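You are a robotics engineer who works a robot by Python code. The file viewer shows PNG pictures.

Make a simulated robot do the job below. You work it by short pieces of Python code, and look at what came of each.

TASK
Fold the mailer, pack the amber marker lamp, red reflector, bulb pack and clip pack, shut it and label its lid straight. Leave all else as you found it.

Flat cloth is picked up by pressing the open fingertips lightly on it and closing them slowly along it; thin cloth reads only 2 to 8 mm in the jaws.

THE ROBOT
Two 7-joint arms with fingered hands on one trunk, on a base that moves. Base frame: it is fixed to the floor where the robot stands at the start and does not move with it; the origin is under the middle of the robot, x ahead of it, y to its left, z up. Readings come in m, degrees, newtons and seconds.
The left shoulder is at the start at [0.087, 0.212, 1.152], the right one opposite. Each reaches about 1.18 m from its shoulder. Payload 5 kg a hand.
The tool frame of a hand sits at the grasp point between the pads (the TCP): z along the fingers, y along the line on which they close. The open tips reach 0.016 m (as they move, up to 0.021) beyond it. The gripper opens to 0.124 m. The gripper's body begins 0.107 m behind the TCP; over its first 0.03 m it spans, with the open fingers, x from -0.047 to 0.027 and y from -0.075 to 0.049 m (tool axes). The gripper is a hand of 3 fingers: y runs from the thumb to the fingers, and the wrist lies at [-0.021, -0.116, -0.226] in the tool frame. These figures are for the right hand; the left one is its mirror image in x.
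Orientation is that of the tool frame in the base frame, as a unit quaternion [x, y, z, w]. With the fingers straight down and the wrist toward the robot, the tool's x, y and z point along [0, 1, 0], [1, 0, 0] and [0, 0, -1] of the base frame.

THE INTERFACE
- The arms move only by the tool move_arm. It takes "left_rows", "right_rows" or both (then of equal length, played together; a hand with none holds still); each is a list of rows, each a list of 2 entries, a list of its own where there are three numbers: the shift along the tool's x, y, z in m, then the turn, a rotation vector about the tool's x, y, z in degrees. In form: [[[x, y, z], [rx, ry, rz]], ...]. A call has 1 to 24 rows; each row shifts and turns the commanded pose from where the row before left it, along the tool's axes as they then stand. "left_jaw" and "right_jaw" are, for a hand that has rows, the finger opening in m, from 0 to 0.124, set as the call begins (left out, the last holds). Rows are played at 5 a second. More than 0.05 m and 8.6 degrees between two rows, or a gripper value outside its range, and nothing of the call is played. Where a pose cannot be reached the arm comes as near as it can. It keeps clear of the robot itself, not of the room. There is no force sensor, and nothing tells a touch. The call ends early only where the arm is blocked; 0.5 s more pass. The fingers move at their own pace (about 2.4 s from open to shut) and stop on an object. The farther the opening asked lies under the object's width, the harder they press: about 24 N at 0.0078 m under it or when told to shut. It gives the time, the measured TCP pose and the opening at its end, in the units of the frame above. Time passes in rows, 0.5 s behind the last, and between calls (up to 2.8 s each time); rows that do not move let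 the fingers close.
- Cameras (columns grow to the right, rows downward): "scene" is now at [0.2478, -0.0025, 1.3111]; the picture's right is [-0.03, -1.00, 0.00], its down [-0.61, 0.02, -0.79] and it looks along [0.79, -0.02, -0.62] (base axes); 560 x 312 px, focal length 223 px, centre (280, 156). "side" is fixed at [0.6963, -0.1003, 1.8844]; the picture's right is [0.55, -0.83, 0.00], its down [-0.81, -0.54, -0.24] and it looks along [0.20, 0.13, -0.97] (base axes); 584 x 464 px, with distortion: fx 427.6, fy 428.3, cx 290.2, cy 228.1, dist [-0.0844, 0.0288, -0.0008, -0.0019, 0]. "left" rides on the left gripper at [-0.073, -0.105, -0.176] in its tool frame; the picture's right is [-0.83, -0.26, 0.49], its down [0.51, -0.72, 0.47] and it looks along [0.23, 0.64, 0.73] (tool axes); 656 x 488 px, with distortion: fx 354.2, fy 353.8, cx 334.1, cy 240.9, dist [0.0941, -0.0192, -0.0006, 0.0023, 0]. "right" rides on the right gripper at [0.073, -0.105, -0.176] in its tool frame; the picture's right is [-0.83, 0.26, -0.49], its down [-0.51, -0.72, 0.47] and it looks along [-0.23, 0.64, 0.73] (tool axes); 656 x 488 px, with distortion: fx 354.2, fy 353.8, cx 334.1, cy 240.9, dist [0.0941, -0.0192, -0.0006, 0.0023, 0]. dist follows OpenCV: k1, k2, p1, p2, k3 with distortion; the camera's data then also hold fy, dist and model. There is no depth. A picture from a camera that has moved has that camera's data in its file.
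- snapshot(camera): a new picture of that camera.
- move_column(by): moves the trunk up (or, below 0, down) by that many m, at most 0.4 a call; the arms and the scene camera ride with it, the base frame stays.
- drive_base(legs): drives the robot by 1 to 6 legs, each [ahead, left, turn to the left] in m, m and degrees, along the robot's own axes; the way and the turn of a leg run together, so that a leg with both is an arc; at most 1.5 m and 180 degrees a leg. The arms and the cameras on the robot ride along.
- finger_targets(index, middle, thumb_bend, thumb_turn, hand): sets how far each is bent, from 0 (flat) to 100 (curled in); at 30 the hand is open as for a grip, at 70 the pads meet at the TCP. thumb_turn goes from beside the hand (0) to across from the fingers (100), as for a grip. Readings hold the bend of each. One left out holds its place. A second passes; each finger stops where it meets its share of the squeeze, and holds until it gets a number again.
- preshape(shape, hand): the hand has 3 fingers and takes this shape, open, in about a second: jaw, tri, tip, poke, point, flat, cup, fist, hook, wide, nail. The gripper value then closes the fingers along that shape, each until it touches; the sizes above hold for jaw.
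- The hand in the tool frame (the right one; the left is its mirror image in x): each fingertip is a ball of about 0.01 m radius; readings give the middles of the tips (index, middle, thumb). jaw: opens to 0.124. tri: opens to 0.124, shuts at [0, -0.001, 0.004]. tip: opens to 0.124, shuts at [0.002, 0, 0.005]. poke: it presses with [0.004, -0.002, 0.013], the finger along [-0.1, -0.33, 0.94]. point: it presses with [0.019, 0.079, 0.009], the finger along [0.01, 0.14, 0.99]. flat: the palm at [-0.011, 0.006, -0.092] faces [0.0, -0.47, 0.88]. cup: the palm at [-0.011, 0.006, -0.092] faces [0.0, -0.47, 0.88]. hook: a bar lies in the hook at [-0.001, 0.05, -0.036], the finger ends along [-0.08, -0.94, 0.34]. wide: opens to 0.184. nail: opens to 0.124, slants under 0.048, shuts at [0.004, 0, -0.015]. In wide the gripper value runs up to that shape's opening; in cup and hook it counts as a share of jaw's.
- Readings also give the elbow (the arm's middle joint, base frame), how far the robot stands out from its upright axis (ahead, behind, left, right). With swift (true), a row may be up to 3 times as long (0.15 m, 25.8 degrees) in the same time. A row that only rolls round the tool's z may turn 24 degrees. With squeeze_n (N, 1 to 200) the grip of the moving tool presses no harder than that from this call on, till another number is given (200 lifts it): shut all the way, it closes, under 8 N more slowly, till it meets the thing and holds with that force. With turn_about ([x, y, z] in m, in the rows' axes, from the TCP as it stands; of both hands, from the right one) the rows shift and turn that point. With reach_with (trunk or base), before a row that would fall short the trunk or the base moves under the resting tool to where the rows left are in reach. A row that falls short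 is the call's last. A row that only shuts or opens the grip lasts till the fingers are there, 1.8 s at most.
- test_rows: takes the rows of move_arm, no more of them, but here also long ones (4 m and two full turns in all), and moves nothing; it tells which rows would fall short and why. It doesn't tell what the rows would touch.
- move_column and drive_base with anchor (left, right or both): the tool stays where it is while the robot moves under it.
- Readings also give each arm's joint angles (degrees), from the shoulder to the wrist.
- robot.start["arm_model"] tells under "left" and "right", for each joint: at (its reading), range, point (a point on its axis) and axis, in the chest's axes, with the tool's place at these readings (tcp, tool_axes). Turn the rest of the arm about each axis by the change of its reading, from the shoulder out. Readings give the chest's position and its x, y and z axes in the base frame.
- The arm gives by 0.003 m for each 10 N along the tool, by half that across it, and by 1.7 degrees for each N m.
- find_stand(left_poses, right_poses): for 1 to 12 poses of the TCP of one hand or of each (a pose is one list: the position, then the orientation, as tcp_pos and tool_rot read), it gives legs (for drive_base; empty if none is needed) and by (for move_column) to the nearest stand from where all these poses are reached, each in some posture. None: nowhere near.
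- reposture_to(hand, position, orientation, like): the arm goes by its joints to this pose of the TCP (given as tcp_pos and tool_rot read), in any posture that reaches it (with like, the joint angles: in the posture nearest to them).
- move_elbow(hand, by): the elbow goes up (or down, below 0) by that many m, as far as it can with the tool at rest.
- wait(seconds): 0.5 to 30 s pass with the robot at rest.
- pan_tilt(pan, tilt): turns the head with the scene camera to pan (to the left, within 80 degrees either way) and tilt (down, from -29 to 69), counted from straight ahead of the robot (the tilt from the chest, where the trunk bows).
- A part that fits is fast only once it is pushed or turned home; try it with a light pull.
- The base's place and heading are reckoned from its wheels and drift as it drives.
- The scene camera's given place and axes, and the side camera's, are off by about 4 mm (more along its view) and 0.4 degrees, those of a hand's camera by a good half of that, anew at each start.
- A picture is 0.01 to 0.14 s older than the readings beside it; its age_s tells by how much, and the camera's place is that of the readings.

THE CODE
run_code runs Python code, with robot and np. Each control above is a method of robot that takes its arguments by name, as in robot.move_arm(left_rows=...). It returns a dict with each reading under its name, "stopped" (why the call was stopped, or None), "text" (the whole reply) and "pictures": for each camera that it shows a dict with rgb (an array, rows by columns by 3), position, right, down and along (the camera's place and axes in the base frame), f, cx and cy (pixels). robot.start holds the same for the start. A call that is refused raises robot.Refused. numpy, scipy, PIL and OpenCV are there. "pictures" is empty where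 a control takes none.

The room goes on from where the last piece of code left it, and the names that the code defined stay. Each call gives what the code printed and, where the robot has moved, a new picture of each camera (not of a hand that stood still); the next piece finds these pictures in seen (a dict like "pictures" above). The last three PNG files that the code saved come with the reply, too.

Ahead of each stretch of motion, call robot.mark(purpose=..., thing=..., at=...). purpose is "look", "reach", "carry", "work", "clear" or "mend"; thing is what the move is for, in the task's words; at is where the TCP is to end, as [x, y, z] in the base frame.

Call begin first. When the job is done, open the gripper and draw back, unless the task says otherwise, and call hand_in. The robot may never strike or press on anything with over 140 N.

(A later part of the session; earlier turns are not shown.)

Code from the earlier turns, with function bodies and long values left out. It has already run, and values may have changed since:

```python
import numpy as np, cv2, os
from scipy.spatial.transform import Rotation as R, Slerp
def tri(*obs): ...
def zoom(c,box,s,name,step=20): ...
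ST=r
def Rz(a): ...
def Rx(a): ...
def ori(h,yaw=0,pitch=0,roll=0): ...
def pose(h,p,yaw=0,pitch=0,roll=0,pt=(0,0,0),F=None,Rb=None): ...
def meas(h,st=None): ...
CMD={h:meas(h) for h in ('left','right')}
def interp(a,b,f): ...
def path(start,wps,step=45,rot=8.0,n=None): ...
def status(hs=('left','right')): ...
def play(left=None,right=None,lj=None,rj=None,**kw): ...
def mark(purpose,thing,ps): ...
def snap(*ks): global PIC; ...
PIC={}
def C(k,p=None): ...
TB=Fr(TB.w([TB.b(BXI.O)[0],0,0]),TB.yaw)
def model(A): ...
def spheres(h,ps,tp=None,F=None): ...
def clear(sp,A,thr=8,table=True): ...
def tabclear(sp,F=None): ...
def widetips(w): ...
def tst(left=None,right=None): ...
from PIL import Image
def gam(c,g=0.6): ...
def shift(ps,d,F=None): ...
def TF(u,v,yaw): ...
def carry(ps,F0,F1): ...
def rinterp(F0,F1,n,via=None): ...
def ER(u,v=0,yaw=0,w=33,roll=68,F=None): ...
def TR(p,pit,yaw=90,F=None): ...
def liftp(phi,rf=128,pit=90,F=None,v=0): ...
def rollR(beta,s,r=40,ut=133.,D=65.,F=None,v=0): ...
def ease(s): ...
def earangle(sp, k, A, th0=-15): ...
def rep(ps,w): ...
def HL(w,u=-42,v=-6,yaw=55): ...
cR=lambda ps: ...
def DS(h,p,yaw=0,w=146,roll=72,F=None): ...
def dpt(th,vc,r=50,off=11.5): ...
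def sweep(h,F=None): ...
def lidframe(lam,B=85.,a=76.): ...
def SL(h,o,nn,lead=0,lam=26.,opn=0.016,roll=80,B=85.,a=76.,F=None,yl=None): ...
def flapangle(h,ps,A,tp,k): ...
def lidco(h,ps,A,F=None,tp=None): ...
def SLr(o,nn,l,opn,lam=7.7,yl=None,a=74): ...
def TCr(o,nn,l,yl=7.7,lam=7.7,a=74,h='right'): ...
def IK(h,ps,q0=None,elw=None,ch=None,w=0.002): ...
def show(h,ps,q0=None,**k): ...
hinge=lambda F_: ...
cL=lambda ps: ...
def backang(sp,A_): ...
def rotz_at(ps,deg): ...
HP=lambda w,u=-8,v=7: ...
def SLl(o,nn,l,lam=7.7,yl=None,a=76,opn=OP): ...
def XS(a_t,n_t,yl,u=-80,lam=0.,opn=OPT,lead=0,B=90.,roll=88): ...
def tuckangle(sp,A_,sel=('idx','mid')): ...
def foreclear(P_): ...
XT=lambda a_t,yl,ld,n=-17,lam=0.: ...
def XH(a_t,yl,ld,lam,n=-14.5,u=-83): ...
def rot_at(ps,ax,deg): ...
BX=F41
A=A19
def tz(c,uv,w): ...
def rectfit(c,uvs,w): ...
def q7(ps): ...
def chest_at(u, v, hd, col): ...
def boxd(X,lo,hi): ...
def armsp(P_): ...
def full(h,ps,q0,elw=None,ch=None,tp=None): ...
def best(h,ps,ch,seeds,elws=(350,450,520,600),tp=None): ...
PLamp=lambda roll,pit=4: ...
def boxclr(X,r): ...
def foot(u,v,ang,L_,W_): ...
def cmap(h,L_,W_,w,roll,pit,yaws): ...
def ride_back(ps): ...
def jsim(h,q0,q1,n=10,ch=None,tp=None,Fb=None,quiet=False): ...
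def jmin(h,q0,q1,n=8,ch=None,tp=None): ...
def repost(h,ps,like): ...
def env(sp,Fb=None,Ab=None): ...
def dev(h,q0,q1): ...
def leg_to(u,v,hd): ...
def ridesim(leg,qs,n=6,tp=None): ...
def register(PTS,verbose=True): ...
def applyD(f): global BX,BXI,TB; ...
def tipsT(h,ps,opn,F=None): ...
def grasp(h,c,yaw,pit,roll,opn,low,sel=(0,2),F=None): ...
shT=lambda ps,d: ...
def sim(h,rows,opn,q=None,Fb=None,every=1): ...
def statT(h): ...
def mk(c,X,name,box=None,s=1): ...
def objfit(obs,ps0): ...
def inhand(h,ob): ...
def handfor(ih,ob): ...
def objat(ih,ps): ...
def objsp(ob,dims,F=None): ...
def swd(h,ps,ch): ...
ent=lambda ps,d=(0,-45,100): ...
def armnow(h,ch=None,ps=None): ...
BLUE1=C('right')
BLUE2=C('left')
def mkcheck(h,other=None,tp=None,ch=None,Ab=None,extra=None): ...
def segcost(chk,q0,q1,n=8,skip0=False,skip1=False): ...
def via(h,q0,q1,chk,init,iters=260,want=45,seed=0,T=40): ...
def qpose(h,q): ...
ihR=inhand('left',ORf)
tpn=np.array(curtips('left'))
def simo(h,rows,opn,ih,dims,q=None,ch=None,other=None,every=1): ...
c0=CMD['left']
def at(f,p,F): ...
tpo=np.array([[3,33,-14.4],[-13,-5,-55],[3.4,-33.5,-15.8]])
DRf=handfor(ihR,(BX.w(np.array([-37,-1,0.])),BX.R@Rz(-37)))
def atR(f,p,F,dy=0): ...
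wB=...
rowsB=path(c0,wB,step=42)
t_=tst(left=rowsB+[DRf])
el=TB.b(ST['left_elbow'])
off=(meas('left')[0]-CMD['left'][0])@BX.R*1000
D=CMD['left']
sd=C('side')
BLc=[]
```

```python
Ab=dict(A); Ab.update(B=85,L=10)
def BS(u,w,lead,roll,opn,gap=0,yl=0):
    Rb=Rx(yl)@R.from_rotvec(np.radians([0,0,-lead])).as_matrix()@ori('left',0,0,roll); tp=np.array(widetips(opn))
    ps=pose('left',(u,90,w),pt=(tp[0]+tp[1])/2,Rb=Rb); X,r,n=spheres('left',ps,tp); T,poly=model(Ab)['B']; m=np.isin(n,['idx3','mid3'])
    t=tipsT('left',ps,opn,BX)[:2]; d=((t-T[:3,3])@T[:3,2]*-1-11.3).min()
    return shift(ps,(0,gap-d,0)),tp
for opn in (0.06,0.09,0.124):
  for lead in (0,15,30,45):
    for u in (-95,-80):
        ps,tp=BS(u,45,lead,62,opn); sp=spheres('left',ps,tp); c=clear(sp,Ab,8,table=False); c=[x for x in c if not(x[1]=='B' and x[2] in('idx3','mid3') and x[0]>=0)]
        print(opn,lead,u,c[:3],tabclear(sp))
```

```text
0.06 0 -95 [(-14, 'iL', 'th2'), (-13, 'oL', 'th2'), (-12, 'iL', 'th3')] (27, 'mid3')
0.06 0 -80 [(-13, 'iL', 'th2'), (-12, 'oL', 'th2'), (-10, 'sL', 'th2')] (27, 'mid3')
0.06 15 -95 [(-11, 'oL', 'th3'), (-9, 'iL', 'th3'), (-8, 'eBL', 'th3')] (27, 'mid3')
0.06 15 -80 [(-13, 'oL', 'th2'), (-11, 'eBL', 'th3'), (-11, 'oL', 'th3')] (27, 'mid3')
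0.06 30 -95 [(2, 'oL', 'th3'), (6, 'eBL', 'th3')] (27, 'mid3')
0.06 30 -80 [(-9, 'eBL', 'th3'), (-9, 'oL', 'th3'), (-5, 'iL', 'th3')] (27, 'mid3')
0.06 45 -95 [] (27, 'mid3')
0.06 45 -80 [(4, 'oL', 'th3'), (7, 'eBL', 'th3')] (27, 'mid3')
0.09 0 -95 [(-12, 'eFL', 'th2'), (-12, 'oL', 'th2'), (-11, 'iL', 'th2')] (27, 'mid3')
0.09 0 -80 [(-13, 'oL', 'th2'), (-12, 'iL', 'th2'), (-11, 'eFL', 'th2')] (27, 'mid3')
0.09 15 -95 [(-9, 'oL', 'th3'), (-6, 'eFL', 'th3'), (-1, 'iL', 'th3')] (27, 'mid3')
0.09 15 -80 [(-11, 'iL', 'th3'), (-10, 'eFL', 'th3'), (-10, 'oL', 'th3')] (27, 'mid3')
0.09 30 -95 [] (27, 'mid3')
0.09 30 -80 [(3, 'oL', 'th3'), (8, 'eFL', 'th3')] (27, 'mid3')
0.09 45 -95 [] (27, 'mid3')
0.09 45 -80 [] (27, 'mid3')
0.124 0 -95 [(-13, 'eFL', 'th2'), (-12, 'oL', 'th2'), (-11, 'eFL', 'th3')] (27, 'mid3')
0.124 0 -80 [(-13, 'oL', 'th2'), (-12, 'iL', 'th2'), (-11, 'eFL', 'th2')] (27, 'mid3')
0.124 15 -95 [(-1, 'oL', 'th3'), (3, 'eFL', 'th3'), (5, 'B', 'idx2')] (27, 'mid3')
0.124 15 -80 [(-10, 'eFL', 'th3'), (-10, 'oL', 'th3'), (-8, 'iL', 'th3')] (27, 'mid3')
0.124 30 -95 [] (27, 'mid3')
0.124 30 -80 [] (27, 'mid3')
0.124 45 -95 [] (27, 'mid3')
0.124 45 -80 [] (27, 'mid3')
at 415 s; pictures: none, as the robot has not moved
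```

```python
BSP,tpB=BS(-86,47,33,60,0.092)
Lw=shift(BSP,(-45,12,12)); c0=CMD['left']
def at(f,p,F): return (F.w(np.array(p,float)),interp(c0,Lw,f)[1])
wL=[at(.05,(-55,-62,112),BX),at(.3,(-135,-72,120),BX),at(.7,(-185,-25,100),BX),Lw]
rowsL=path(c0,wL,step=45)
simo('left',rowsL,tpo,None,None); print(clear(spheres('left',Lw,np.array(widetips(.124))),A,25,table=False)); print(show('left',BSP))
BLc=np.array(BLc); BLUE=BLc[:,:2].mean(0); GB=grasp('right',BLUE,-44,1,0,0.047,8.0,sel=(0,1,2)); hovB=shT(GB,(0,-3,45))
rowsR=path(CMD['right'],[hovB],n=len(rowsL))
simo('right',rowsR+[GB],0.07,None,None,every=3); print(tst(left=rowsL,right=rowsR))
```

```text
[ 37.  76. 109.] [98, 99, -115, 138, 29, -47, 71] 0 el [-411. -175.  510.] box (39, 'palm') card 314 pil 831 
[  5.  59. 115.] [95, 107, -113, 137, 35, -36, 65] 0 el [-433. -237.  524.] box (18, 'mid1') card 354 pil 831 
[-31.  45. 119.] [88, 113, -109, 135, 47, -22, 56] 0 el [-442. -282.  555.] box (13, 'idx1') card 396 pil 831 
[-53.  49. 115.] [68, 113, -97, 129, 59, -6, 50] 0 el [-429. -255.  609.] box (14, 'idx1') card 413 pil 831 
[-72.  59. 109.] [45, 112, -83, 123, 49, 11, 67] 0 el [-406. -207.  647.] box (29, 'idx1') card 426 pil 831 
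[-90.  69. 103.] [38, 110, -81, 116, 43, 23, 77] 0 el [-398. -185.  643.] box (45, 'idx1') card 439 pil 831 
[-99.  92.  93.] [35, 106, -79, 109, 39, 32, 87] 0 el [-396. -165.  617.] box (44, 'idx2') card 440 pil 831 
[-100.  129.   79.] [33, 100, -76, 99, 35, 40, 96] 0 el [-394. -144.  572.] box (29, 'idx2') card 431 pil 831 
[-100.  165.   65.] [34, 94, -74, 90, 31, 47, 105] 0 el [-388. -128.  521.] box (28, 'idx3') card 425 pil 831 
[(25, 'B', 'idx3'), (25, 'eBL', 'idx3')]
q[88, 92, -125, 93, 28, 40, 106] e0/0 el[-390, -131, 497] wr[-286, 120, 147]
[397.  31. 165.] [59, 28, -74, 131, -5, -91, 70] 0 el [ 721. -384.  209.] box (204, 'th3') card 224 pil 139 
[375.  48. 124.] [57, 20, -72, 123, -3, -100, 74] 0 el [ 669. -351.  182.] box (162, 'th3') card 191 pil 193 
[353.  64.  84.] [55, 13, -70, 114, -1, -106, 78] 0 el [ 617. -327.  162.] box (121, 'th2') card 158 pil 249 
[339.  79.  12.] [51, 9, -69, 104, -1, -104, 82] 0 el [ 579. -326.  142.] box (89, 'th1') card 119 pil 286 
every row is in reach
at 415 s; pictures: scene, side
```

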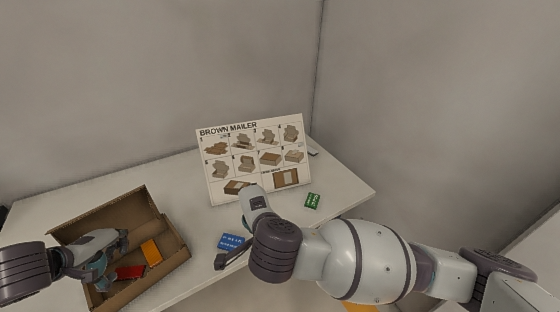

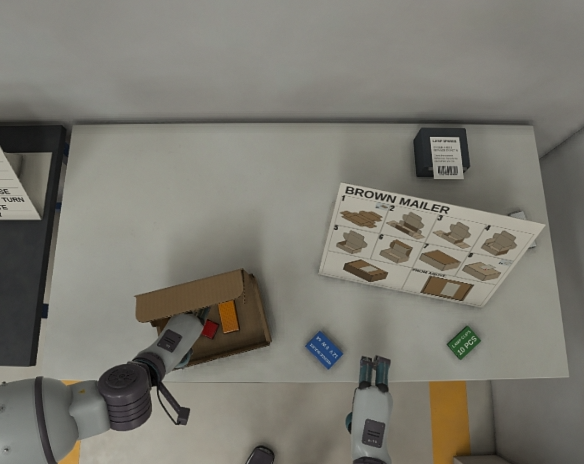

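```python
wL=[at(.05,(-58,-66,108),BX),at(.25,(-135,-82,112),BX),at(.4,(-185,-62,112),BX)]
rowsL=path(c0,wL,n=7); ql=simo('left',rowsL,tpo,None,None)
chk=mkcheck('left',None,np.array(widetips(0.06)))
for ew in (200,260,320):
    q,e,P_,sp=full('left',Lw,[40,45,-50,95,-25,10,140],ew); print(ew,q.round(0),round(e),P_[3].round(0),np.round(segcost(chk,ql,q,n=10)))
    q,e,P_,sp=full('left',Lw,[40,60,-50,95,25,-10,90],ew); print(ew,q.round(0),round(e),P_[3].round(0),np.round(segcost(chk,ql,q,n=10)))
rowsR=path(CMD['right'],[hovB],n=7); print(tst(left=rowsL,right=rowsR))
```

```text
[40. 87. 99.] [98, 97, -115, 137, 27, -47, 72] 0 el [-404. -159.  508.] box (29, 'th3') card 302 pil 831 
[ 32.  65. 108.] [97, 100, -115, 139, 28, -46, 71] 0 el [-417. -188.  512.] box (37, 'palm') card 323 pil 831 
[  8.  54. 109.] [96, 106, -115, 138, 31, -38, 67] 0 el [-431. -229.  522.] box (26, 'mid1') card 350 pil 831 
[-15.  42. 111.] [93, 110, -113, 137, 36, -31, 63] 0 el [-440. -266.  535.] box (28, 'idx1') card 377 pil 831 
[-38.  32. 112.] [88, 114, -111, 136, 42, -22, 58] 0 el [-443. -291.  557.] box (25, 'idx1') card 404 pil 831 
[-64.  35. 112.] [76, 115, -103, 132, 52, -11, 52] 0 el [-438. -285.  595.] box (30, 'idx1') card 426 pil 831 
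[-90.  39. 112.] [56, 115, -91, 127, 52, 3, 58] 0 el [-418. -249.  649.] box (51, 'idx1') card 448 pil 831 
200 [ 113.   97. -145.   90.   16.   44.  115.] 0 [-408. -169.  486.] [137.   5.   0.   7.]
200 [ 113.   97. -145.   90.   16.   44.  115.] 0 [-408. -169.  486.] [137.   5.   0.   7.]
260 [ 113.   97. -145.   90.   16.   44.  115.] 0 [-408. -169.  486.] [137.   5.   0.   7.]
260 [ 113.   97. -145.   90.   16.   44.  115.] 0 [-408. -169.  486.] [137.   5.   0.   7.]
320 [ 113.   97. -145.   90.   16.   44.  115.] 0 [-408. -169.  486.] [137.   5.   0.   7.]
320 [ 113.   97. -145.   90.   16.   44.  115.] 0 [-408. -169.  486.] [137.   5.   0.   7.]
every row is in reach
at 415 s; pictures: scene, side
```

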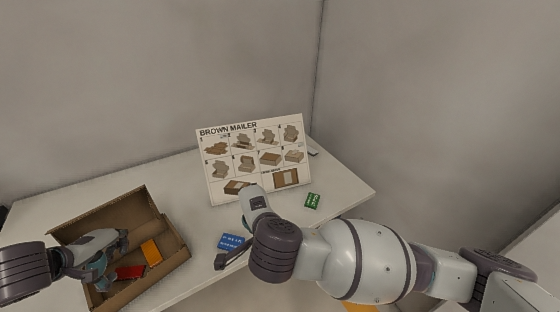

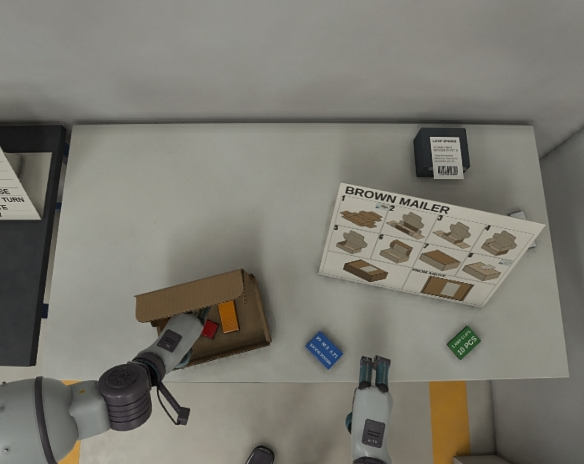

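```python
def allsol(h,ps,ews,nseed=14,ch=None,seed=1):
    rs=np.random.RandomState(seed); out=[]
    for ew in ews:
        found=[]
        for i in range(nseed):
            s=np.array([rs.uniform(-10,100),rs.uniform(10,90),rs.uniform(-100,30),90,rs.uniform(-140,140),rs.uniform(-70,70),rs.uniform(-140,140)])
            q,e,er,P_=IK(h,ps,s,elw=ew,ch=ch)
            if e+er<1 and abs(P_[3][2]-ew)<8 and not any(np.abs(q-f).max()<5 for f in found): found.append(q); out.append((ew,q,P_[3]))
    return out
for ew,q,el in allsol('left',Lw,(200,280,360),10): print(ew,q.round(0),el.round(0),np.round(segcost(chk,ql,q,n=10)))
```

```text
200 [-12.  42.  35.  90. 113. -66. -11.] [-325. -320.  200.] [517. 228.   0. -34.]
280 [-22.  53.  28.  90. 131. -54. -19.] [-381. -302.  280.] [427. 183.  21. -35.]
360 [-32.  64.  23.  90. 152. -46. -33.] [-412. -266.  360.] [353. 145.  46. -23.]
at 415 s; pictures: none, as the robot has not moved
```

```python
wL=[at(.03,(-58,-66,108),BX),at(.12,(-135,-82,112),BX),at(.2,(-200,-70,116),BX)]
rowsL=path(c0,wL,n=7); ql=simo('left',rowsL,tpo,None,None)
for Lw_ in (shift(BSP,(-45,12,12)),shift(BSP,(-65,15,15))):
    qw,e,P_,sp=full('left',Lw_,[88,92,-125,93,28,40,106],520); print(qw.round(0),round(e),P_[3].round(0),np.round(segcost(chk,ql,qw,n=10)))
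jsim('left',ql,qw,n=6)
print(tst(left=rowsL,right=rowsR))
```

```text
[ 40.  86. 100.] [98, 97, -115, 137, 27, -48, 72] 0 el [-404. -158.  508.] box (30, 'th3') card 303 pil 831 
[ 29.  64. 108.] [97, 101, -115, 140, 27, -47, 71] 0 el [-417. -188.  513.] box (38, 'palm') card 326 pil 831 
[  4.  52. 110.] [96, 106, -115, 140, 29, -42, 68] 0 el [-431. -228.  521.] box (29, 'mid1') card 353 pil 831 
[-21.  39. 111.] [94, 110, -114, 139, 32, -37, 64] 0 el [-440. -265.  533.] box (31, 'idx1') card 381 pil 831 
[-47.  31. 113.] [91, 114, -112, 138, 36, -31, 59] 0 el [-444. -295.  549.] box (28, 'idx1') card 408 pil 831 
[-75.  29. 114.] [86, 117, -109, 136, 42, -24, 54] 0 el [-445. -313.  572.] box (39, 'idx1') card 434 pil 831 
[-102.   27.  116.] [78, 119, -105, 133, 48, -16, 50] 0 el [-441. -319.  603.] box (60, 'idx1') card 460 pil 831 
[ 38.  94. -78.  90.  30.  47. 105.] 0 [-389. -129.  520.] [168.  24.   0.  16.]
[ 53.  94. -93.  88.  28.  49. 107.] 0 [-394. -139.  520.] [159.  18.   0.  30.]
0.0 tcp [-102.   27.  116.] wr [-209.  -57.  331.] el [-441. -319.  603.] box (54, 'idx3') card 460 tab 145
0.2 tcp [-108.   75.  107.] wr [-236.  -20.  305.] el [-436. -282.  601.] box (46, 'idx3') card 449 tab 137
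0.3 tcp [-110.  114.  100.] wr [-262.   15.  279.] el [-430. -247.  594.] box (38, 'idx3') card 439 tab 128
0.5 tcp [-111.  142.   93.] wr [-286.   47.  251.] el [-423. -215.  582.] box (31, 'idx3') card 432 tab 117
0.7 tcp [-112.  159.   85.] wr [-309.   75.  223.] el [-414. -186.  565.] box (25, 'idx3') card 429 tab 103
0.8 tcp [-115.  166.   77.] wr [-331.   99.  193.] el [-404. -160.  544.] box (25, 'idx3') card 428 tab 86
1.0 tcp [-120.  163.   68.] wr [-353.  119.  162.] el [-394. -139.  520.] box (29, 'idx3') card 432 tab 66
every row is in reach
at 415 s; pictures: scene, side
```

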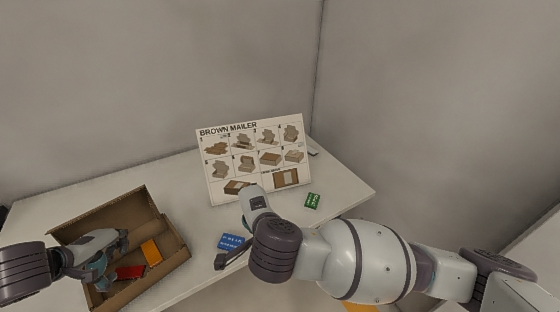

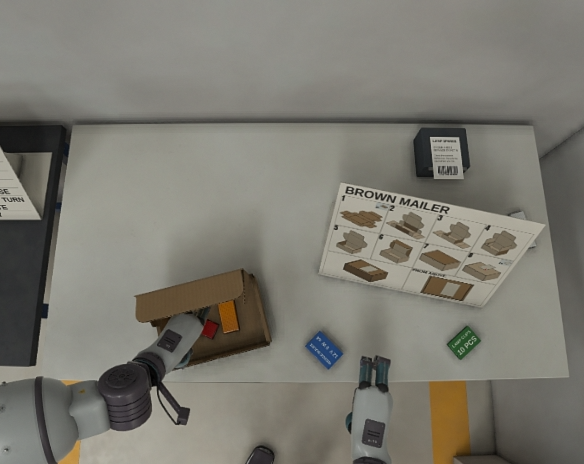

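```python
import inspect
print(len(rowsL),len(rowsR))
status()
```

```text
7 7
left tcp [-36.2 -27.8  91. ] err [-1.4 -0.9  2.2] [ 0.2 -0.1 -0. ] w 0.0481 nail [64.0, 93.0, 45.0, 100.0] elb [-524. -155.  504.] q [  98.   94. -115.  134.   27.  -48.   73.]
   tips [[-12.6, -2.5, 105.8], [-50.2, -24.4, 147.8], [-54.9, -58.3, 106.1]]
right tcp [ 290.5 -198.1  176.9] err [ 0.5  0.5 -1.1] [ 0.  -0.1 -0. ] w 0.0456 wide [55.0, 56.0, 55.0, 100.0] elb [ 509. -689.  219.] q [ 59.  31. -74. 133.  -6. -88.  69.]
   tips [[297.9, -166.9, 185.7], [320.2, -179.6, 185.8], [276.4, -223.2, 158.7]]
at 415 s; pictures: none, as the robot has not moved
```

```python
snap()
for k in ('side','scene','right'): Image.fromarray(PIC[k]['rgb']).save(k+'.png')
print('GB',TB.b(GB[0]),tipsT('right',GB,0.07,TB).round(1),'hov',TB.b(hovB[0]))
print('right'); q=simo('right',rowsR,0.07,None,None)
print(tst(rowsL,rowsR))
```

```text
GB [338.5573  78.7582  12.4146] [[363.8 117.1   8.2]
 [381.4 100.1   8.2]
 [307.   46.1   8.1]] hov [338.5573  75.7582  57.4146]
right
[395.  32. 161.] [58, 27, -73, 130, -5, -92, 70] 0 el [ 716. -380.  206.] box (200, 'th3') card 221 pil 144 
[385.  40. 144.] [58, 24, -73, 127, -4, -96, 72] 0 el [ 694. -366.  194.] box (182, 'th3') card 207 pil 167 
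[376.  47. 126.] [57, 21, -72, 124, -3, -99, 73] 0 el [ 671. -353.  183.] box (164, 'th3') card 192 pil 191 
[367.  54. 109.] [56, 18, -71, 120, -2, -102, 75] 0 el [ 649. -341.  173.] box (147, 'th3') card 178 pil 214 
[357.  61.  92.] [55, 15, -70, 116, -1, -105, 77] 0 el [ 627. -331.  165.] box (129, 'th2') card 164 pil 238 
[348.  69.  75.] [54, 12, -69, 112, 0, -107, 79] 0 el [ 604. -322.  158.] box (111, 'th2') card 151 pil 262 
[339.  76.  57.] [53, 9, -68, 107, 1, -109, 80] 0 el [ 582. -313.  152.] box (94, 'th2') card 139 pil 285 
every row is in reach
at 415 s; pictures: scene, side, side.png, scene.png, right.png
```

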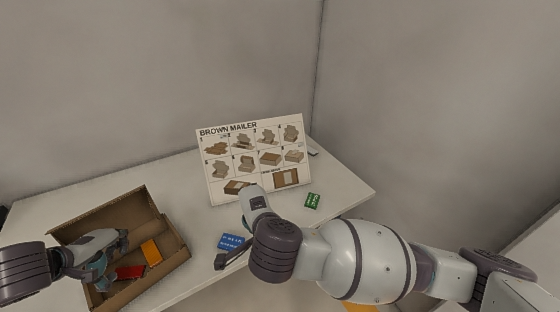

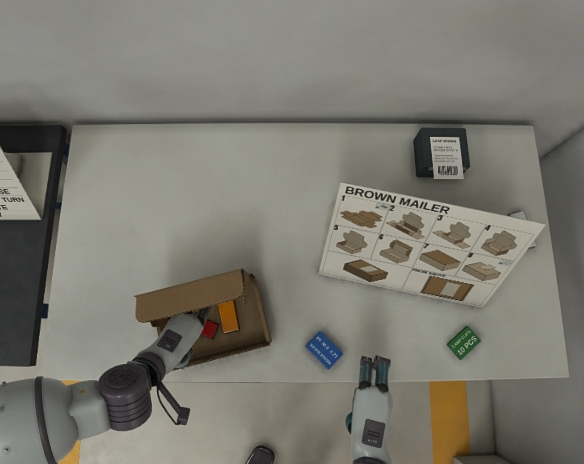

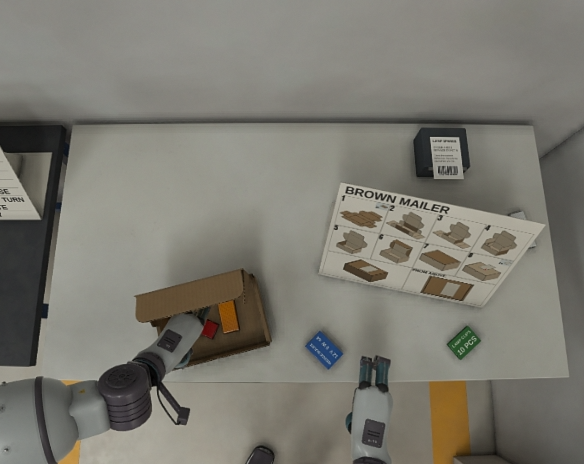

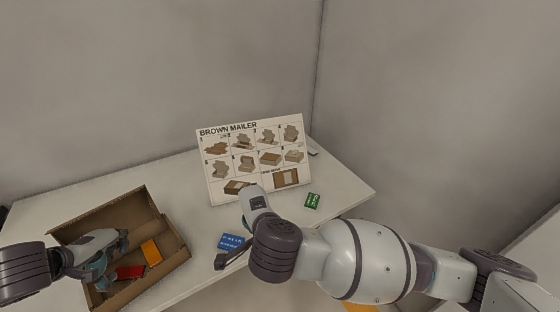

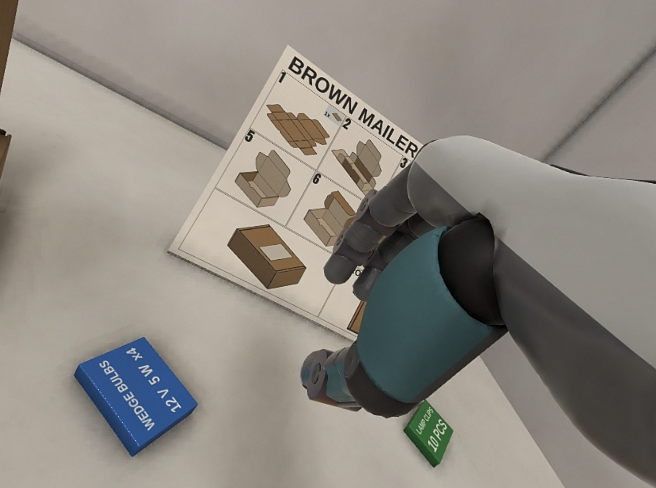

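```python
mark('reach','bulb pack',GB)
play(left=rowsL,right=rowsR,rj=0.07)
status(); statT('right')
snap()
print(ST['right_bend'])
```

```text
left tcp [-200.   -69.9  117.1] err [0.  0.1 1.1] [ 0.3  0.1 -0.2] w 0.0481 nail [64.0, 93.0, 45.0, 100.0] elb [-621. -330.  588.] q [  82.  120. -107.  134.   52.  -18.   44.]
   tips [[-179.2, -42.6, 132.5], [-223.3, -60.1, 170.0], [-221.0, -98.8, 132.5]]
right tcp [ 241.7 -130.6   57.6] err [2.6 2.5 0.2] [0.1 0.1 0. ] w 0.0691 wide [48.0, 48.0, 48.0, 100.0] elb [ 380. -571.  150.] q [  53.    9.  -67.  107.    0. -108.   80.]
   tips [[274.3, -99.3, 53.4], [287.4, -120.9, 53.6], [202.9, -154.6, 52.7]]
right tcp [340.4  78.8  57.6] err [1.9 3.  0.2] w 0.0691 [48.0, 48.0, 48.0, 100.0] elb [ 584. -313.  150.] q [  53.    9.  -67.  107.    0. -108.   80.] tips [[364.2, 117.3, 53.4], [382.3, 99.6, 53.6], [308.8, 45.9, 52.7]]
[48.0, 48.0, 48.0, 100.0]
at 417 s; pictures: scene, right, left, side
```

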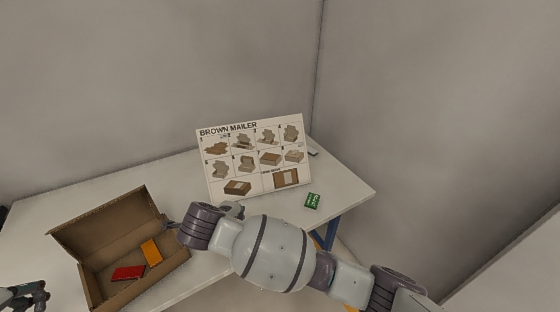

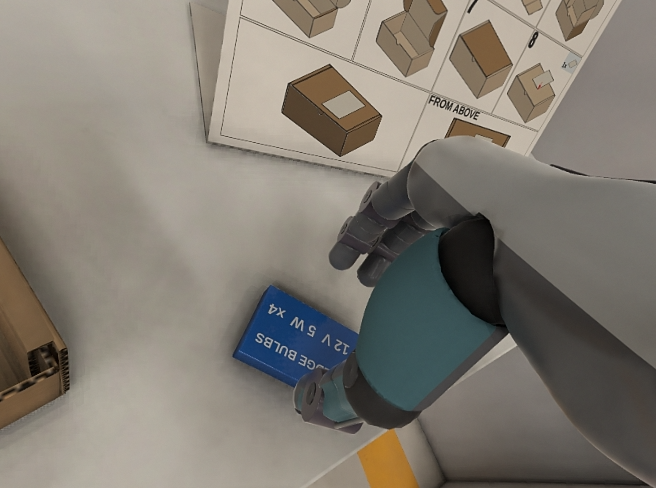

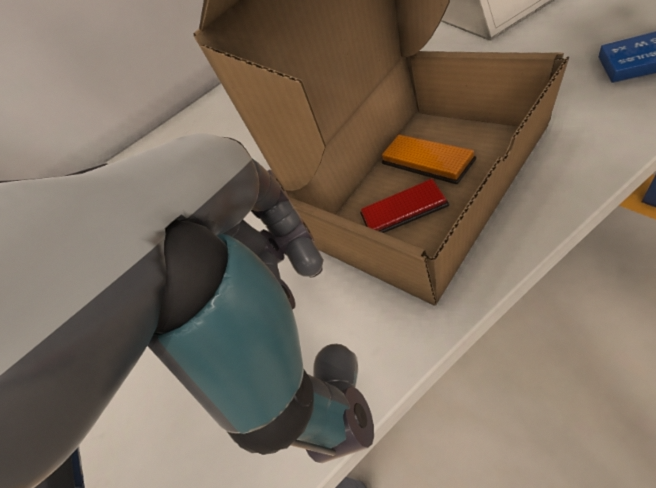

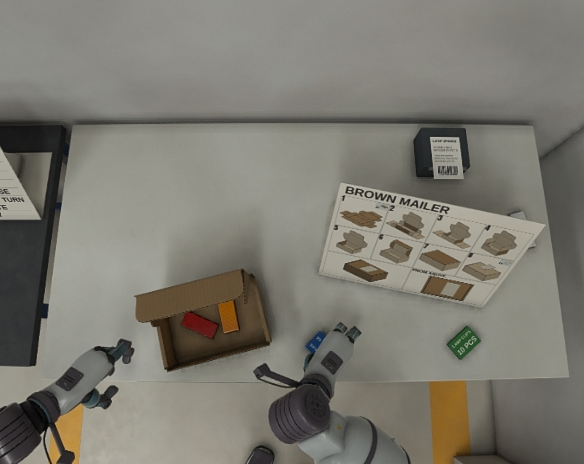

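```python
cR_=PIC['right']; cL_=PIC['left']
zoom(cR_,(220,270,380,410),6,'a.png',10)
zoom(cL_,(580,15,656,100),9,'b.png',10)
print(BLUE)
```

```text
[339.7839  77.3292]
at 417 s; pictures: a.png, b.png
```

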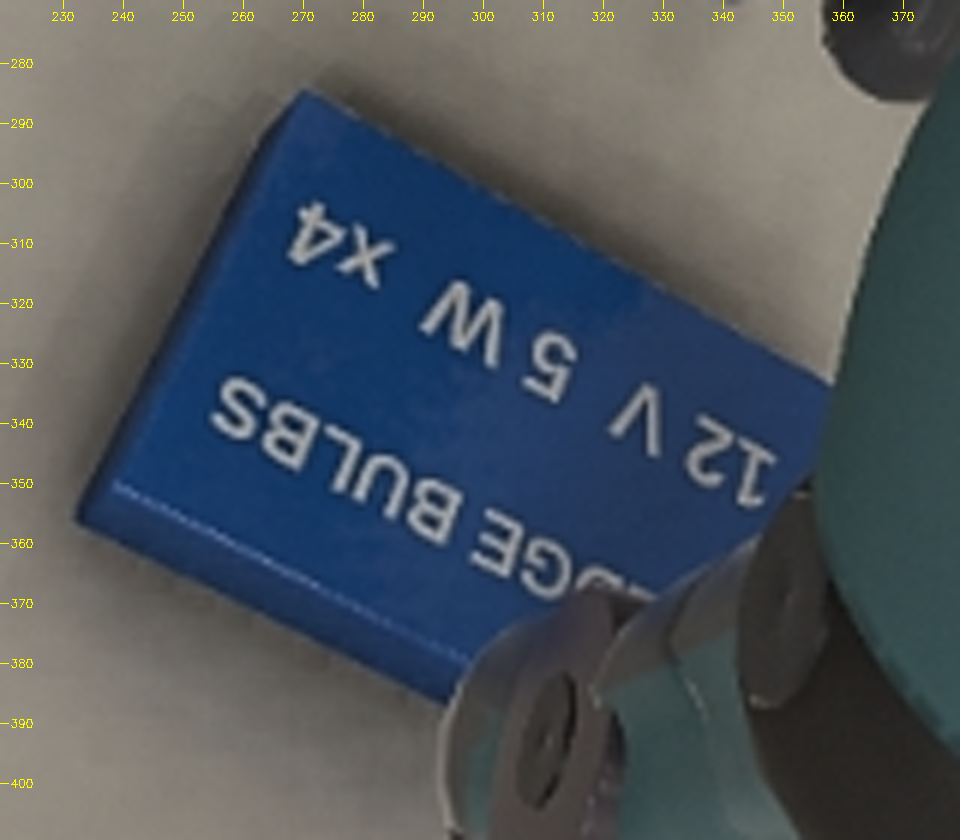

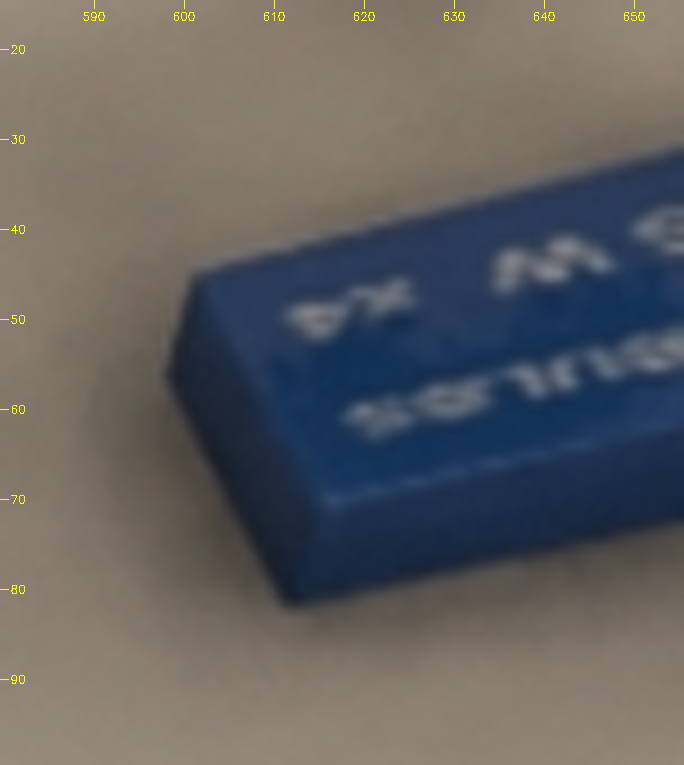

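```python
for nm,a,b in [('topA',(270.8,284),(601.2,44.8)),('topB',(238,350),(615.7,70)),('botB',(232,356),(611,82)),('botA',(263,293),(597.8,56))]:
    X,res=tri((cR_,a),(cL_,b)); print(nm,TB.b(X).round(1) if np.abs(X).max()<5 else X,res)
for w in (10,14,18):
    print(w,[np.round(tz(cR_,uv,w),1).tolist() for uv in [(270.8,284),(238,350),(358,333),(298,380)]])
print([np.round(tz(cR_,uv,-2),1).tolist() for uv in [(232,356),(263,293),(295,387.3)]])
print([np.round(tz(cL_,uv,-2),1).tolist() for uv in [(611,82),(597.8,56)]], [[np.round(tz(cL_,uv,w),1).tolist() for uv in [(615.7,70),(601.2,44.8)]] for w in (10,14,18)])
```

```text
topA [332.6 122.4   7. ] [2.343563275568365e-05, 2.343563275576249e-05]
topB [295.7  85.3   7.7] [0.000218781284044015, 0.00021878128404396346]
botB [295.8  85.6  -6.2] [0.00032527158590667113, 0.00032527158590666755]
botA [329.8 120.9  -4. ] [0.000483053350751041, 0.0004830533507508679]
10 [[331.0, 121.4, 10.0], [294.7, 85.1, 10.0], [385.5, 67.8, 10.0], [325.6, 54.8, 10.0]]
14 [[328.9, 120.2, 14.0], [293.2, 84.5, 14.0], [382.4, 67.5, 14.0], [323.5, 54.8, 14.0]]
18 [[326.7, 118.9, 18.0], [291.8, 83.9, 18.0], [379.2, 67.2, 18.0], [321.5, 54.7, 18.0]]
[[294.4, 84.7, -2.0], [329.0, 119.9, -2.0], [327.9, 51.7, -2.0]]
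[[290.1, 83.5, -2.0], [326.8, 120.0, -2.0]] [[[292.5, 83.7, 10.0], [328.1, 120.3, 10.0]], [[287.0, 81.4, 14.0], [322.1, 117.5, 14.0]], [[281.4, 79.0, 18.0], [316.0, 114.6, 18.0]]]
at 417 s; pictures: none, as the robot has not moved
```

```python
print(np.round(widetips(0.069),1).tolist(),np.round(widetips(0.050),1).tolist())
g=shT(CMD['right'],(-0.7,-0.8,-45.5))
play(right=path(CMD['right'],[g],step=16))
statT('right')
snap('right'); zoom(PIC['right'],(220,200,460,440),4,'a.png',20)
```

```text
[[8.5, 44.5, 5.0], [-16.0, 44.5, 5.0], [0.0, -45.0, 3.5]] [[8.5, 35.0, 5.0], [-16.0, 35.0, 5.0], [0.0, -35.5, 3.5]]
right tcp [336.6  74.7  14. ] err [-1.2 -0.3  2.1] w 0.0692 [48.0, 48.0, 48.0, 100.0] elb [ 580. -329.  144.] q [  51.    9.  -69.  104.   -1. -104.   82.] tips [[360.3, 113.2, 9.7], [378.5, 95.6, 9.9], [306.3, 41.6, 9.1]]
at 418 s; pictures: scene, right, side, a.png
```

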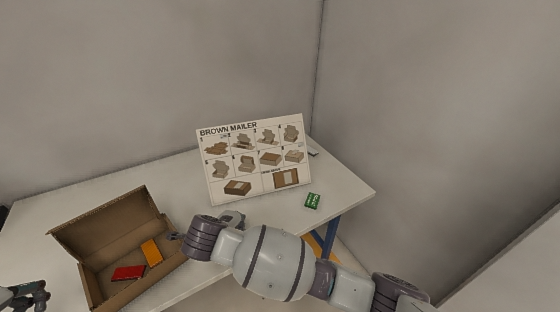

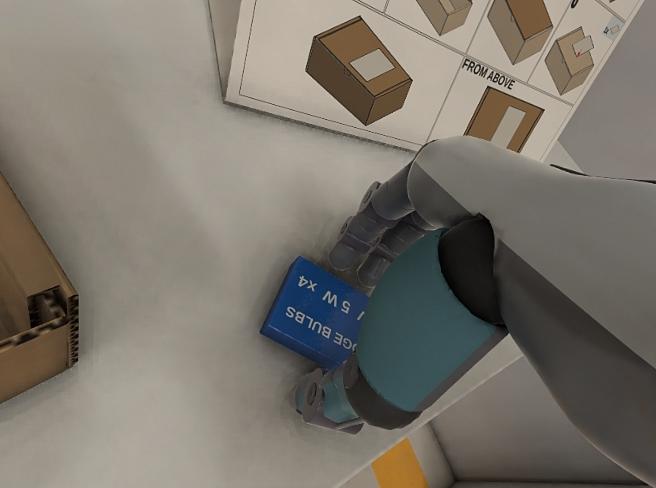

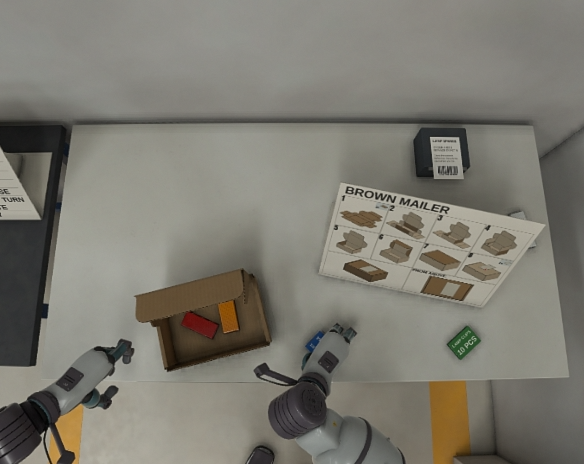

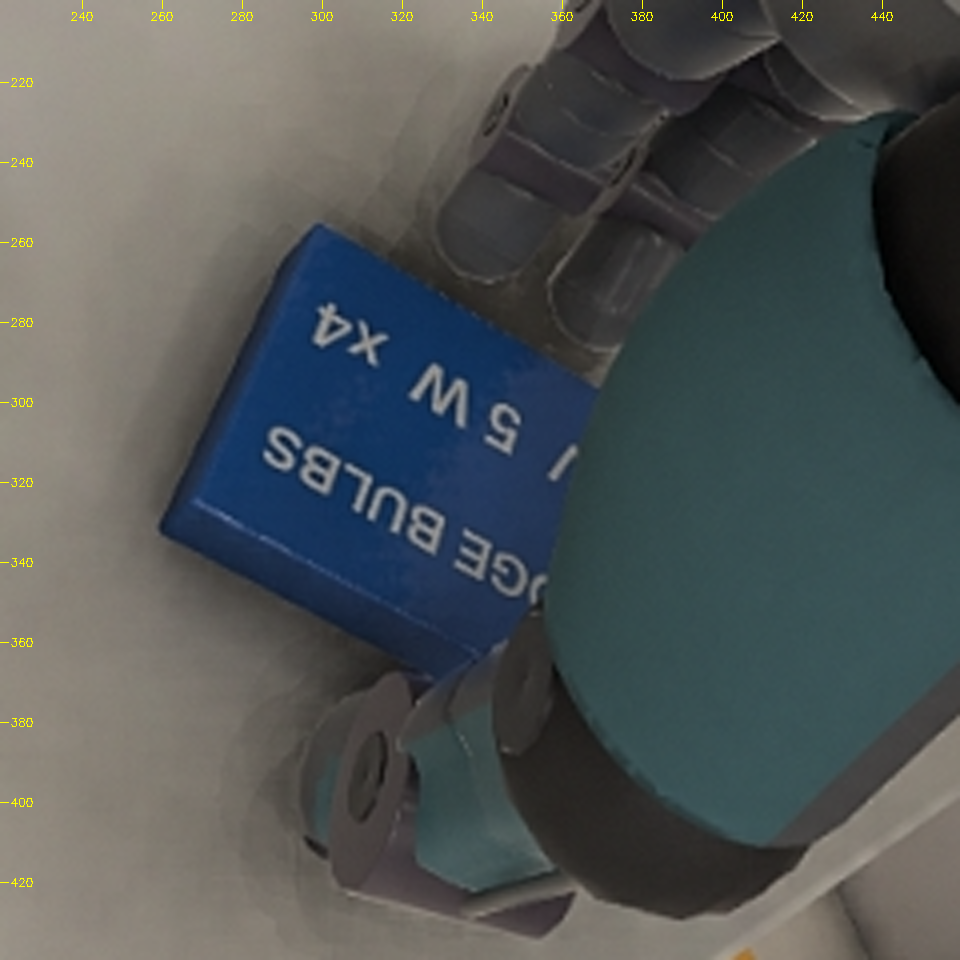

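```python
g2=shT(CMD['right'],(1.8,1.8,-2.0))
play(right=[g2]*2,rj=0.062)
statT('right')
play(right=[g2],rj=0.0,squeeze_n=16)
statT('right')
snap('right'); zoom(PIC['right'],(220,200,460,440),4,'a.png',20)
```

```text
right tcp [339.4  78.2  13.7] err [-0.3  1.4  3.8] w 0.0545 [52.0, 52.0, 54.0, 100.0] elb [ 578. -329.  142.] q [  51.    9.  -69.  104.   -0. -104.   82.] tips [[357.9, 110.7, 9.4], [377.8, 95.4, 9.4], [315.9, 53.9, 10.6]]
right tcp [337.4  77.7  12.3] err [-2.3  0.9  2.4] w 0.0488 [56.0, 56.0, 53.0, 100.0] elb [ 578. -329.  142.] q [  51.    9.  -69.  104.   -0. -104.   82.] tips [[352.8, 106.7, 8.2], [371.1, 89.8, 7.9], [312.1, 51.1, 9.2]]
at 420 s; pictures: scene, right, side, a.png
```

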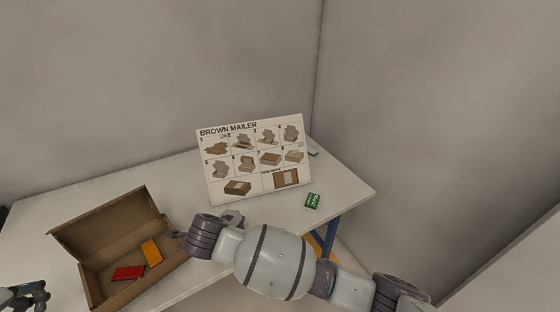

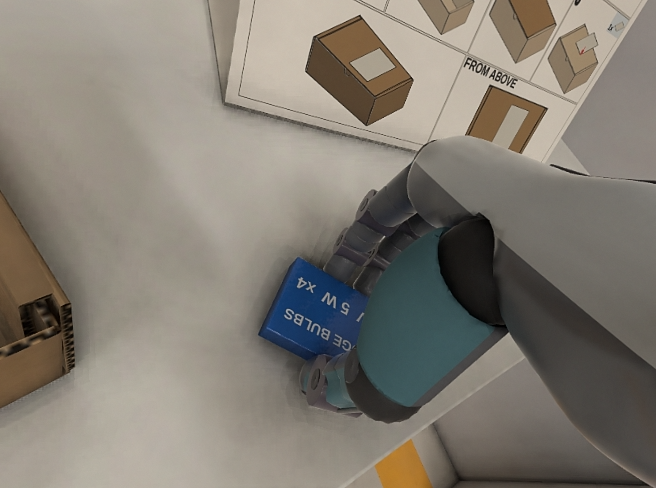

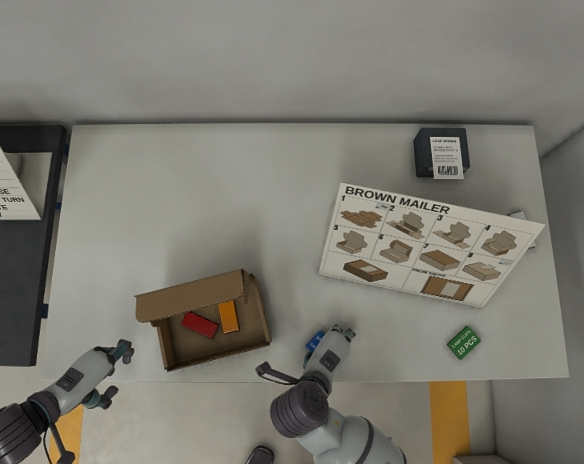

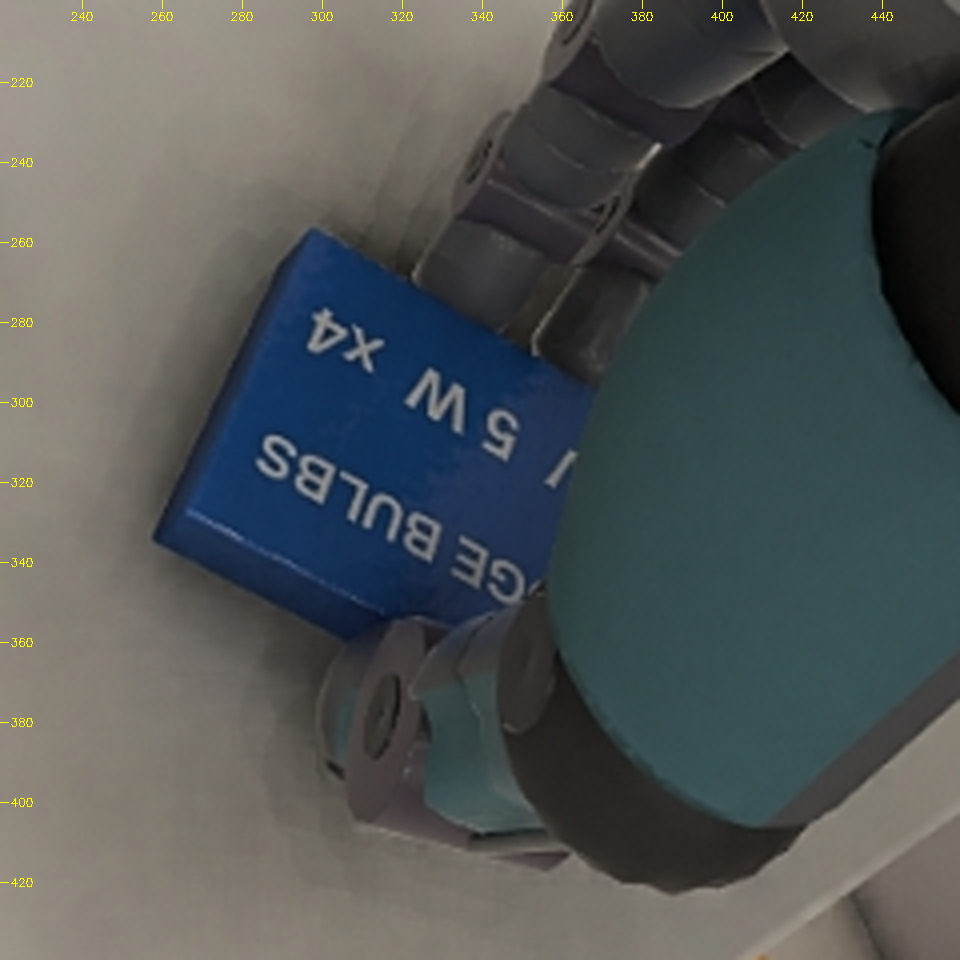

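```python
c=PIC['right']
a_,b_=tz(c,(297.5,256.3),10),tz(c,(266.3,327.3),10); e_=tz(c,(369,297),10)
d=(e_-a_)[:2]; d/=np.linalg.norm(d); ang=np.degrees(np.arctan2(d[1],d[0])); ctr=(a_+b_)[:2]/2+38.5*d
print(a_.round(1),b_.round(1),ang,ctr)
obB=(TB.w(np.r_[ctr,-2]),TB.R@Rz(ang)); ihB=inhand('right',obB); print(ihB[0]*1000, R.from_matrix(ihB[1]).as_rotvec(degrees=True))
dB=(77,51,12)
Rm=BX.R.T@meas('right')[1]; print('hand y in box',Rm[:,1],'z',Rm[:,2], 'obj yaw in box',ang-BX.yaw+TB.yaw if hasattr(BX,'yaw') else None)
print(A)
```

```text
[331.3 122.2  10. ] [295.8  85.5  10. ] -43.56585955822906 [341.4647  77.3415]
[-3.234   2.4432 14.3074] [  0.5186 179.7053   0.8529]
hand y in box [0.8512 0.5247 0.0095] z [ 0.0054  0.0093 -0.9999] obj yaw in box -58.018745650556106
{'F': np.float64(86.27069296129623), 'B': 84, 'eFL': 90, 'eFR': 90, 'L': np.float64(11.110310671288763), 'eBR': 90, 'eBL': 90, 'oL': 90, 'sL': 88, 'iL': 92, 'z': 0, 'tilt': 0, 'roll': 0, 'oR': 90, 'sR': 88, 'iR': 92, 'dR': np.float64(103.64931371370493), 'dL': np.float64(104.61331427834128), 'T': np.float64(51.60364452873845)}
at 420 s; pictures: none, as the robot has not moved
```

```python
def place(u,v,w,yaw): return handfor(ihB,(BX.w((u,v,w)),BX.R@Rz(yaw)))
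for yaw in (10,20,30,40):
  for (u,v) in ((40,-5),(40,-12),(38,-18)):
    ps=place(u,v,14,yaw); q,e,P_,sp=full('right',ps,[65,10,-70,110,0,-90,0],None,None,np.array(widetips(0.06)))
    f=foot(u,v,yaw,77,51)
    print(yaw,u,v,BX.b(ps[0]).round(0),q.round(0),round(e),env(sp)['box'],'foot u',f[:,0].min().round(),f[:,0].max().round(),'v',f[:,1].min().round(),f[:,1].max().round())
print(robot.start['arm_model']['right'] if False else '')
```

```text
10 40 -5 [37. -8. 28.] [ 47.  -8. -61.  90.  16. -74.  16.] 0 (5, 'th2') foot u -2.0 82.0 v -37.0 27.0
10 40 -12 [ 37. -15.  28.] [ 47.  -7. -61.  91.  16. -75.  16.] 0 (-2, 'th2') foot u -2.0 82.0 v -44.0 20.0
10 38 -18 [ 35. -21.  28.] [ 46.  -7. -62.  92.  16. -75.  16.] 0 (-8, 'th2') foot u -4.0 80.0 v -50.0 14.0
20 40 -5 [38. -8. 28.] [ 49.  -7. -61.  88.  25. -72.   5.] 0 (7, 'th2') foot u -5.0 85.0 v -42.0 32.0
20 40 -12 [ 38. -15.  28.] [ 49.  -6. -61.  90.  25. -72.   6.] 0 (0, 'th2') foot u -5.0 85.0 v -49.0 25.0
20 38 -18 [ 36. -21.  28.] [ 48.  -6. -62.  91.  24. -73.   6.] 0 (-6, 'th2') foot u -7.0 83.0 v -55.0 19.0
30 40 -5 [39. -9. 28.] [ 51.  -6. -61.  86.  33. -71.  -6.] 0 (10, 'th2') foot u -6.0 86.0 v -46.0 36.0
30 40 -12 [ 39. -16.  28.] [ 50.  -6. -61.  88.  33. -71.  -5.] 0 (3, 'th2') foot u -6.0 86.0 v -53.0 29.0
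30 38 -18 [ 37. -22.  28.] [ 50.  -5. -61.  89.  33. -72.  -5.] 0 (-3, 'th2') foot u -8.0 84.0 v -59.0 23.0
40 40 -5 [39. -9. 28.] [ 52.  -7. -59.  84.  41. -72. -18.] 0 (15, 'palm') foot u -6.0 86.0 v -49.0 39.0
40 40 -12 [ 39. -16.  28.] [ 51.  -6. -60.  85.  40. -72. -17.] 0 (8, 'th2') foot u -6.0 86.0 v -56.0 32.0
40 38 -18 [ 37. -22.  28.] [ 51.  -6. -60.  86.  40. -72. -17.] 0 (2, 'th2') foot u -8.0 84.0 v -62.0 26.0
at 420 s; pictures: none, as the robot has not moved
```

```python
for yaw in (10,20,30):
  for (u,v) in ((39,0),(39,5),(39,10)):
    ps=place(u,v,14,yaw); q,e,P_,sp=full('right',ps,[65,10,-70,110,0,-90,0],None,None,np.array(widetips(0.06)))
    print(yaw,u,v,BX.b(ps[0]).round(0),q.round(0),round(e),env(sp)['box'])
PB=place(39,2,14,28)
l1=shT(CMD['right'],(0,0,22))
w2=place(175,-95,112,-22); w3=place(60,-55,104,20); w4=place(39,-22,88,28); w5=place(39,-2,52,28)
rows1=path(CMD['right'],[l1],step=11)+path(l1,[shT(l1,(-4,-8,50)),w2,w3,w4,w5],step=35,rot=8)
q=simo('right',rows1,0.05,ihB,dB)
print(tst(right=rows1[:24]),len(rows1))
```

```text
10 39 0 [36. -3. 28.] [ 47.  -8. -61.  89.  16. -74.  15.] 0 (10, 'th2')
10 39 5 [36.  2. 28.] [ 48.  -9. -61.  88.  16. -74.  15.] 0 (11, 'mid1')
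10 39 10 [36.  7. 28.] [ 48.  -9. -61.  87.  16. -73.  15.] 0 (6, 'mid1')
20 39 0 [37. -3. 28.] [ 49.  -7. -61.  88.  25. -72.   5.] 0 (12, 'th2')
20 39 5 [37.  2. 28.] [ 49.  -8. -61.  87.  25. -71.   5.] 0 (12, 'mid1')
20 39 10 [37.  7. 28.] [ 50.  -8. -61.  86.  25. -71.   5.] 0 (7, 'mid1')
30 39 0 [38. -4. 28.] [ 51.  -7. -60.  86.  33. -71.  -6.] 0 (15, 'th2')
30 39 5 [38.  1. 28.] [ 51.  -7. -60.  85.  33. -70.  -6.] 0 (14, 'mid1')
30 39 10 [38.  6. 28.] [ 51.  -8. -60.  84.  33. -70.  -7.] 0 (9, 'mid1')
[340.  77.  21.] [52, 9, -69, 105, 0, -105, 81] 0 el [ 580. -326.  142.] box (91, 'th1') card 129 pil 285 obj 91 137
[340.  77.  32.] [52, 9, -69, 105, 0, -106, 81] 0 el [ 581. -322.  145.] box (92, 'th1') card 133 pil 285 obj 90 138
[337.  71.  65.] [53, 9, -67, 108, 1, -110, 80] 0 el [ 581. -312.  152.] box (97, 'th2') card 152 pil 286 obj 88 152
[328.  72.  87.] [55, 8, -67, 110, 3, -110, 77] 0 el [ 584. -304.  159.] box (96, 'th2') card 163 pil 285 obj 79 163
[312.  77.  96.] [56, 9, -68, 111, 6, -106, 73] 0 el [ 590. -297.  167.] box (88, 'th3') card 164 pil 281 obj 64 169
[297.  83. 106.] [58, 9, -68, 111, 9, -103, 68] 0 el [ 595. -290.  175.] box (79, 'th3') card 167 pil 278 obj 52 176
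[281.  88. 115.] [59, 9, -69, 111, 12, -99, 63] 0 el [ 599. -282.  184.] box (72, 'th3') card 170 pil 276 obj 44 183
[266.  94. 125.] [61, 9, -69, 111, 16, -95, 57] 0 el [ 602. -274.  193.] box (63, 'idx3') card 172 pil 276 obj 40 184
[245.  96. 125.] [62, 8, -70, 111, 20, -91, 52] 0 el [ 601. -268.  198.] box (46, 'idx3') card 177 pil 279 obj 34 182
[223.  97. 124.] [63, 8, -71, 109, 23, -87, 47] 0 el [ 599. -261.  203.] box (34, 'idx3') card 187 pil 283 obj 32 183
[201.  99. 122.] [63, 7, -71, 108, 27, -83, 41] 0 el [ 595. -253.  209.] box (21, 'idx1') card 199 pil 289 obj 31 190
[179. 100. 121.] [65, 6, -72, 106, 31, -79, 35] 0 el [ 590. -244.  215.] box (13, 'mid1') card 214 pil 297 obj 29 200
[157. 102. 119.] [66, 5, -73, 104, 35, -76, 28] 0 el [ 583. -234.  221.] box (18, 'mid1') card 232 pil 308 obj 28 215
[134. 112. 113.] [67, 2, -74, 100, 40, -72, 21] 0 el [ 570. -222.  228.] box (22, 'th3') card 245 pil 325 obj 22 226
[116. 133.  96.] [67, 0, -75, 94, 43, -68, 14] 0 el [ 552. -209.  233.] box (22, 'th3') card 249 pil 347 obj 23 220
[111. 149.  66.] [66, -1, -76, 89, 43, -64, 12] 0 el [ 540. -210.  226.] box (18, 'palm') card 236 pil 358 obj 27 205
every row is in reach 16
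at 420 s; pictures: scene, side
```

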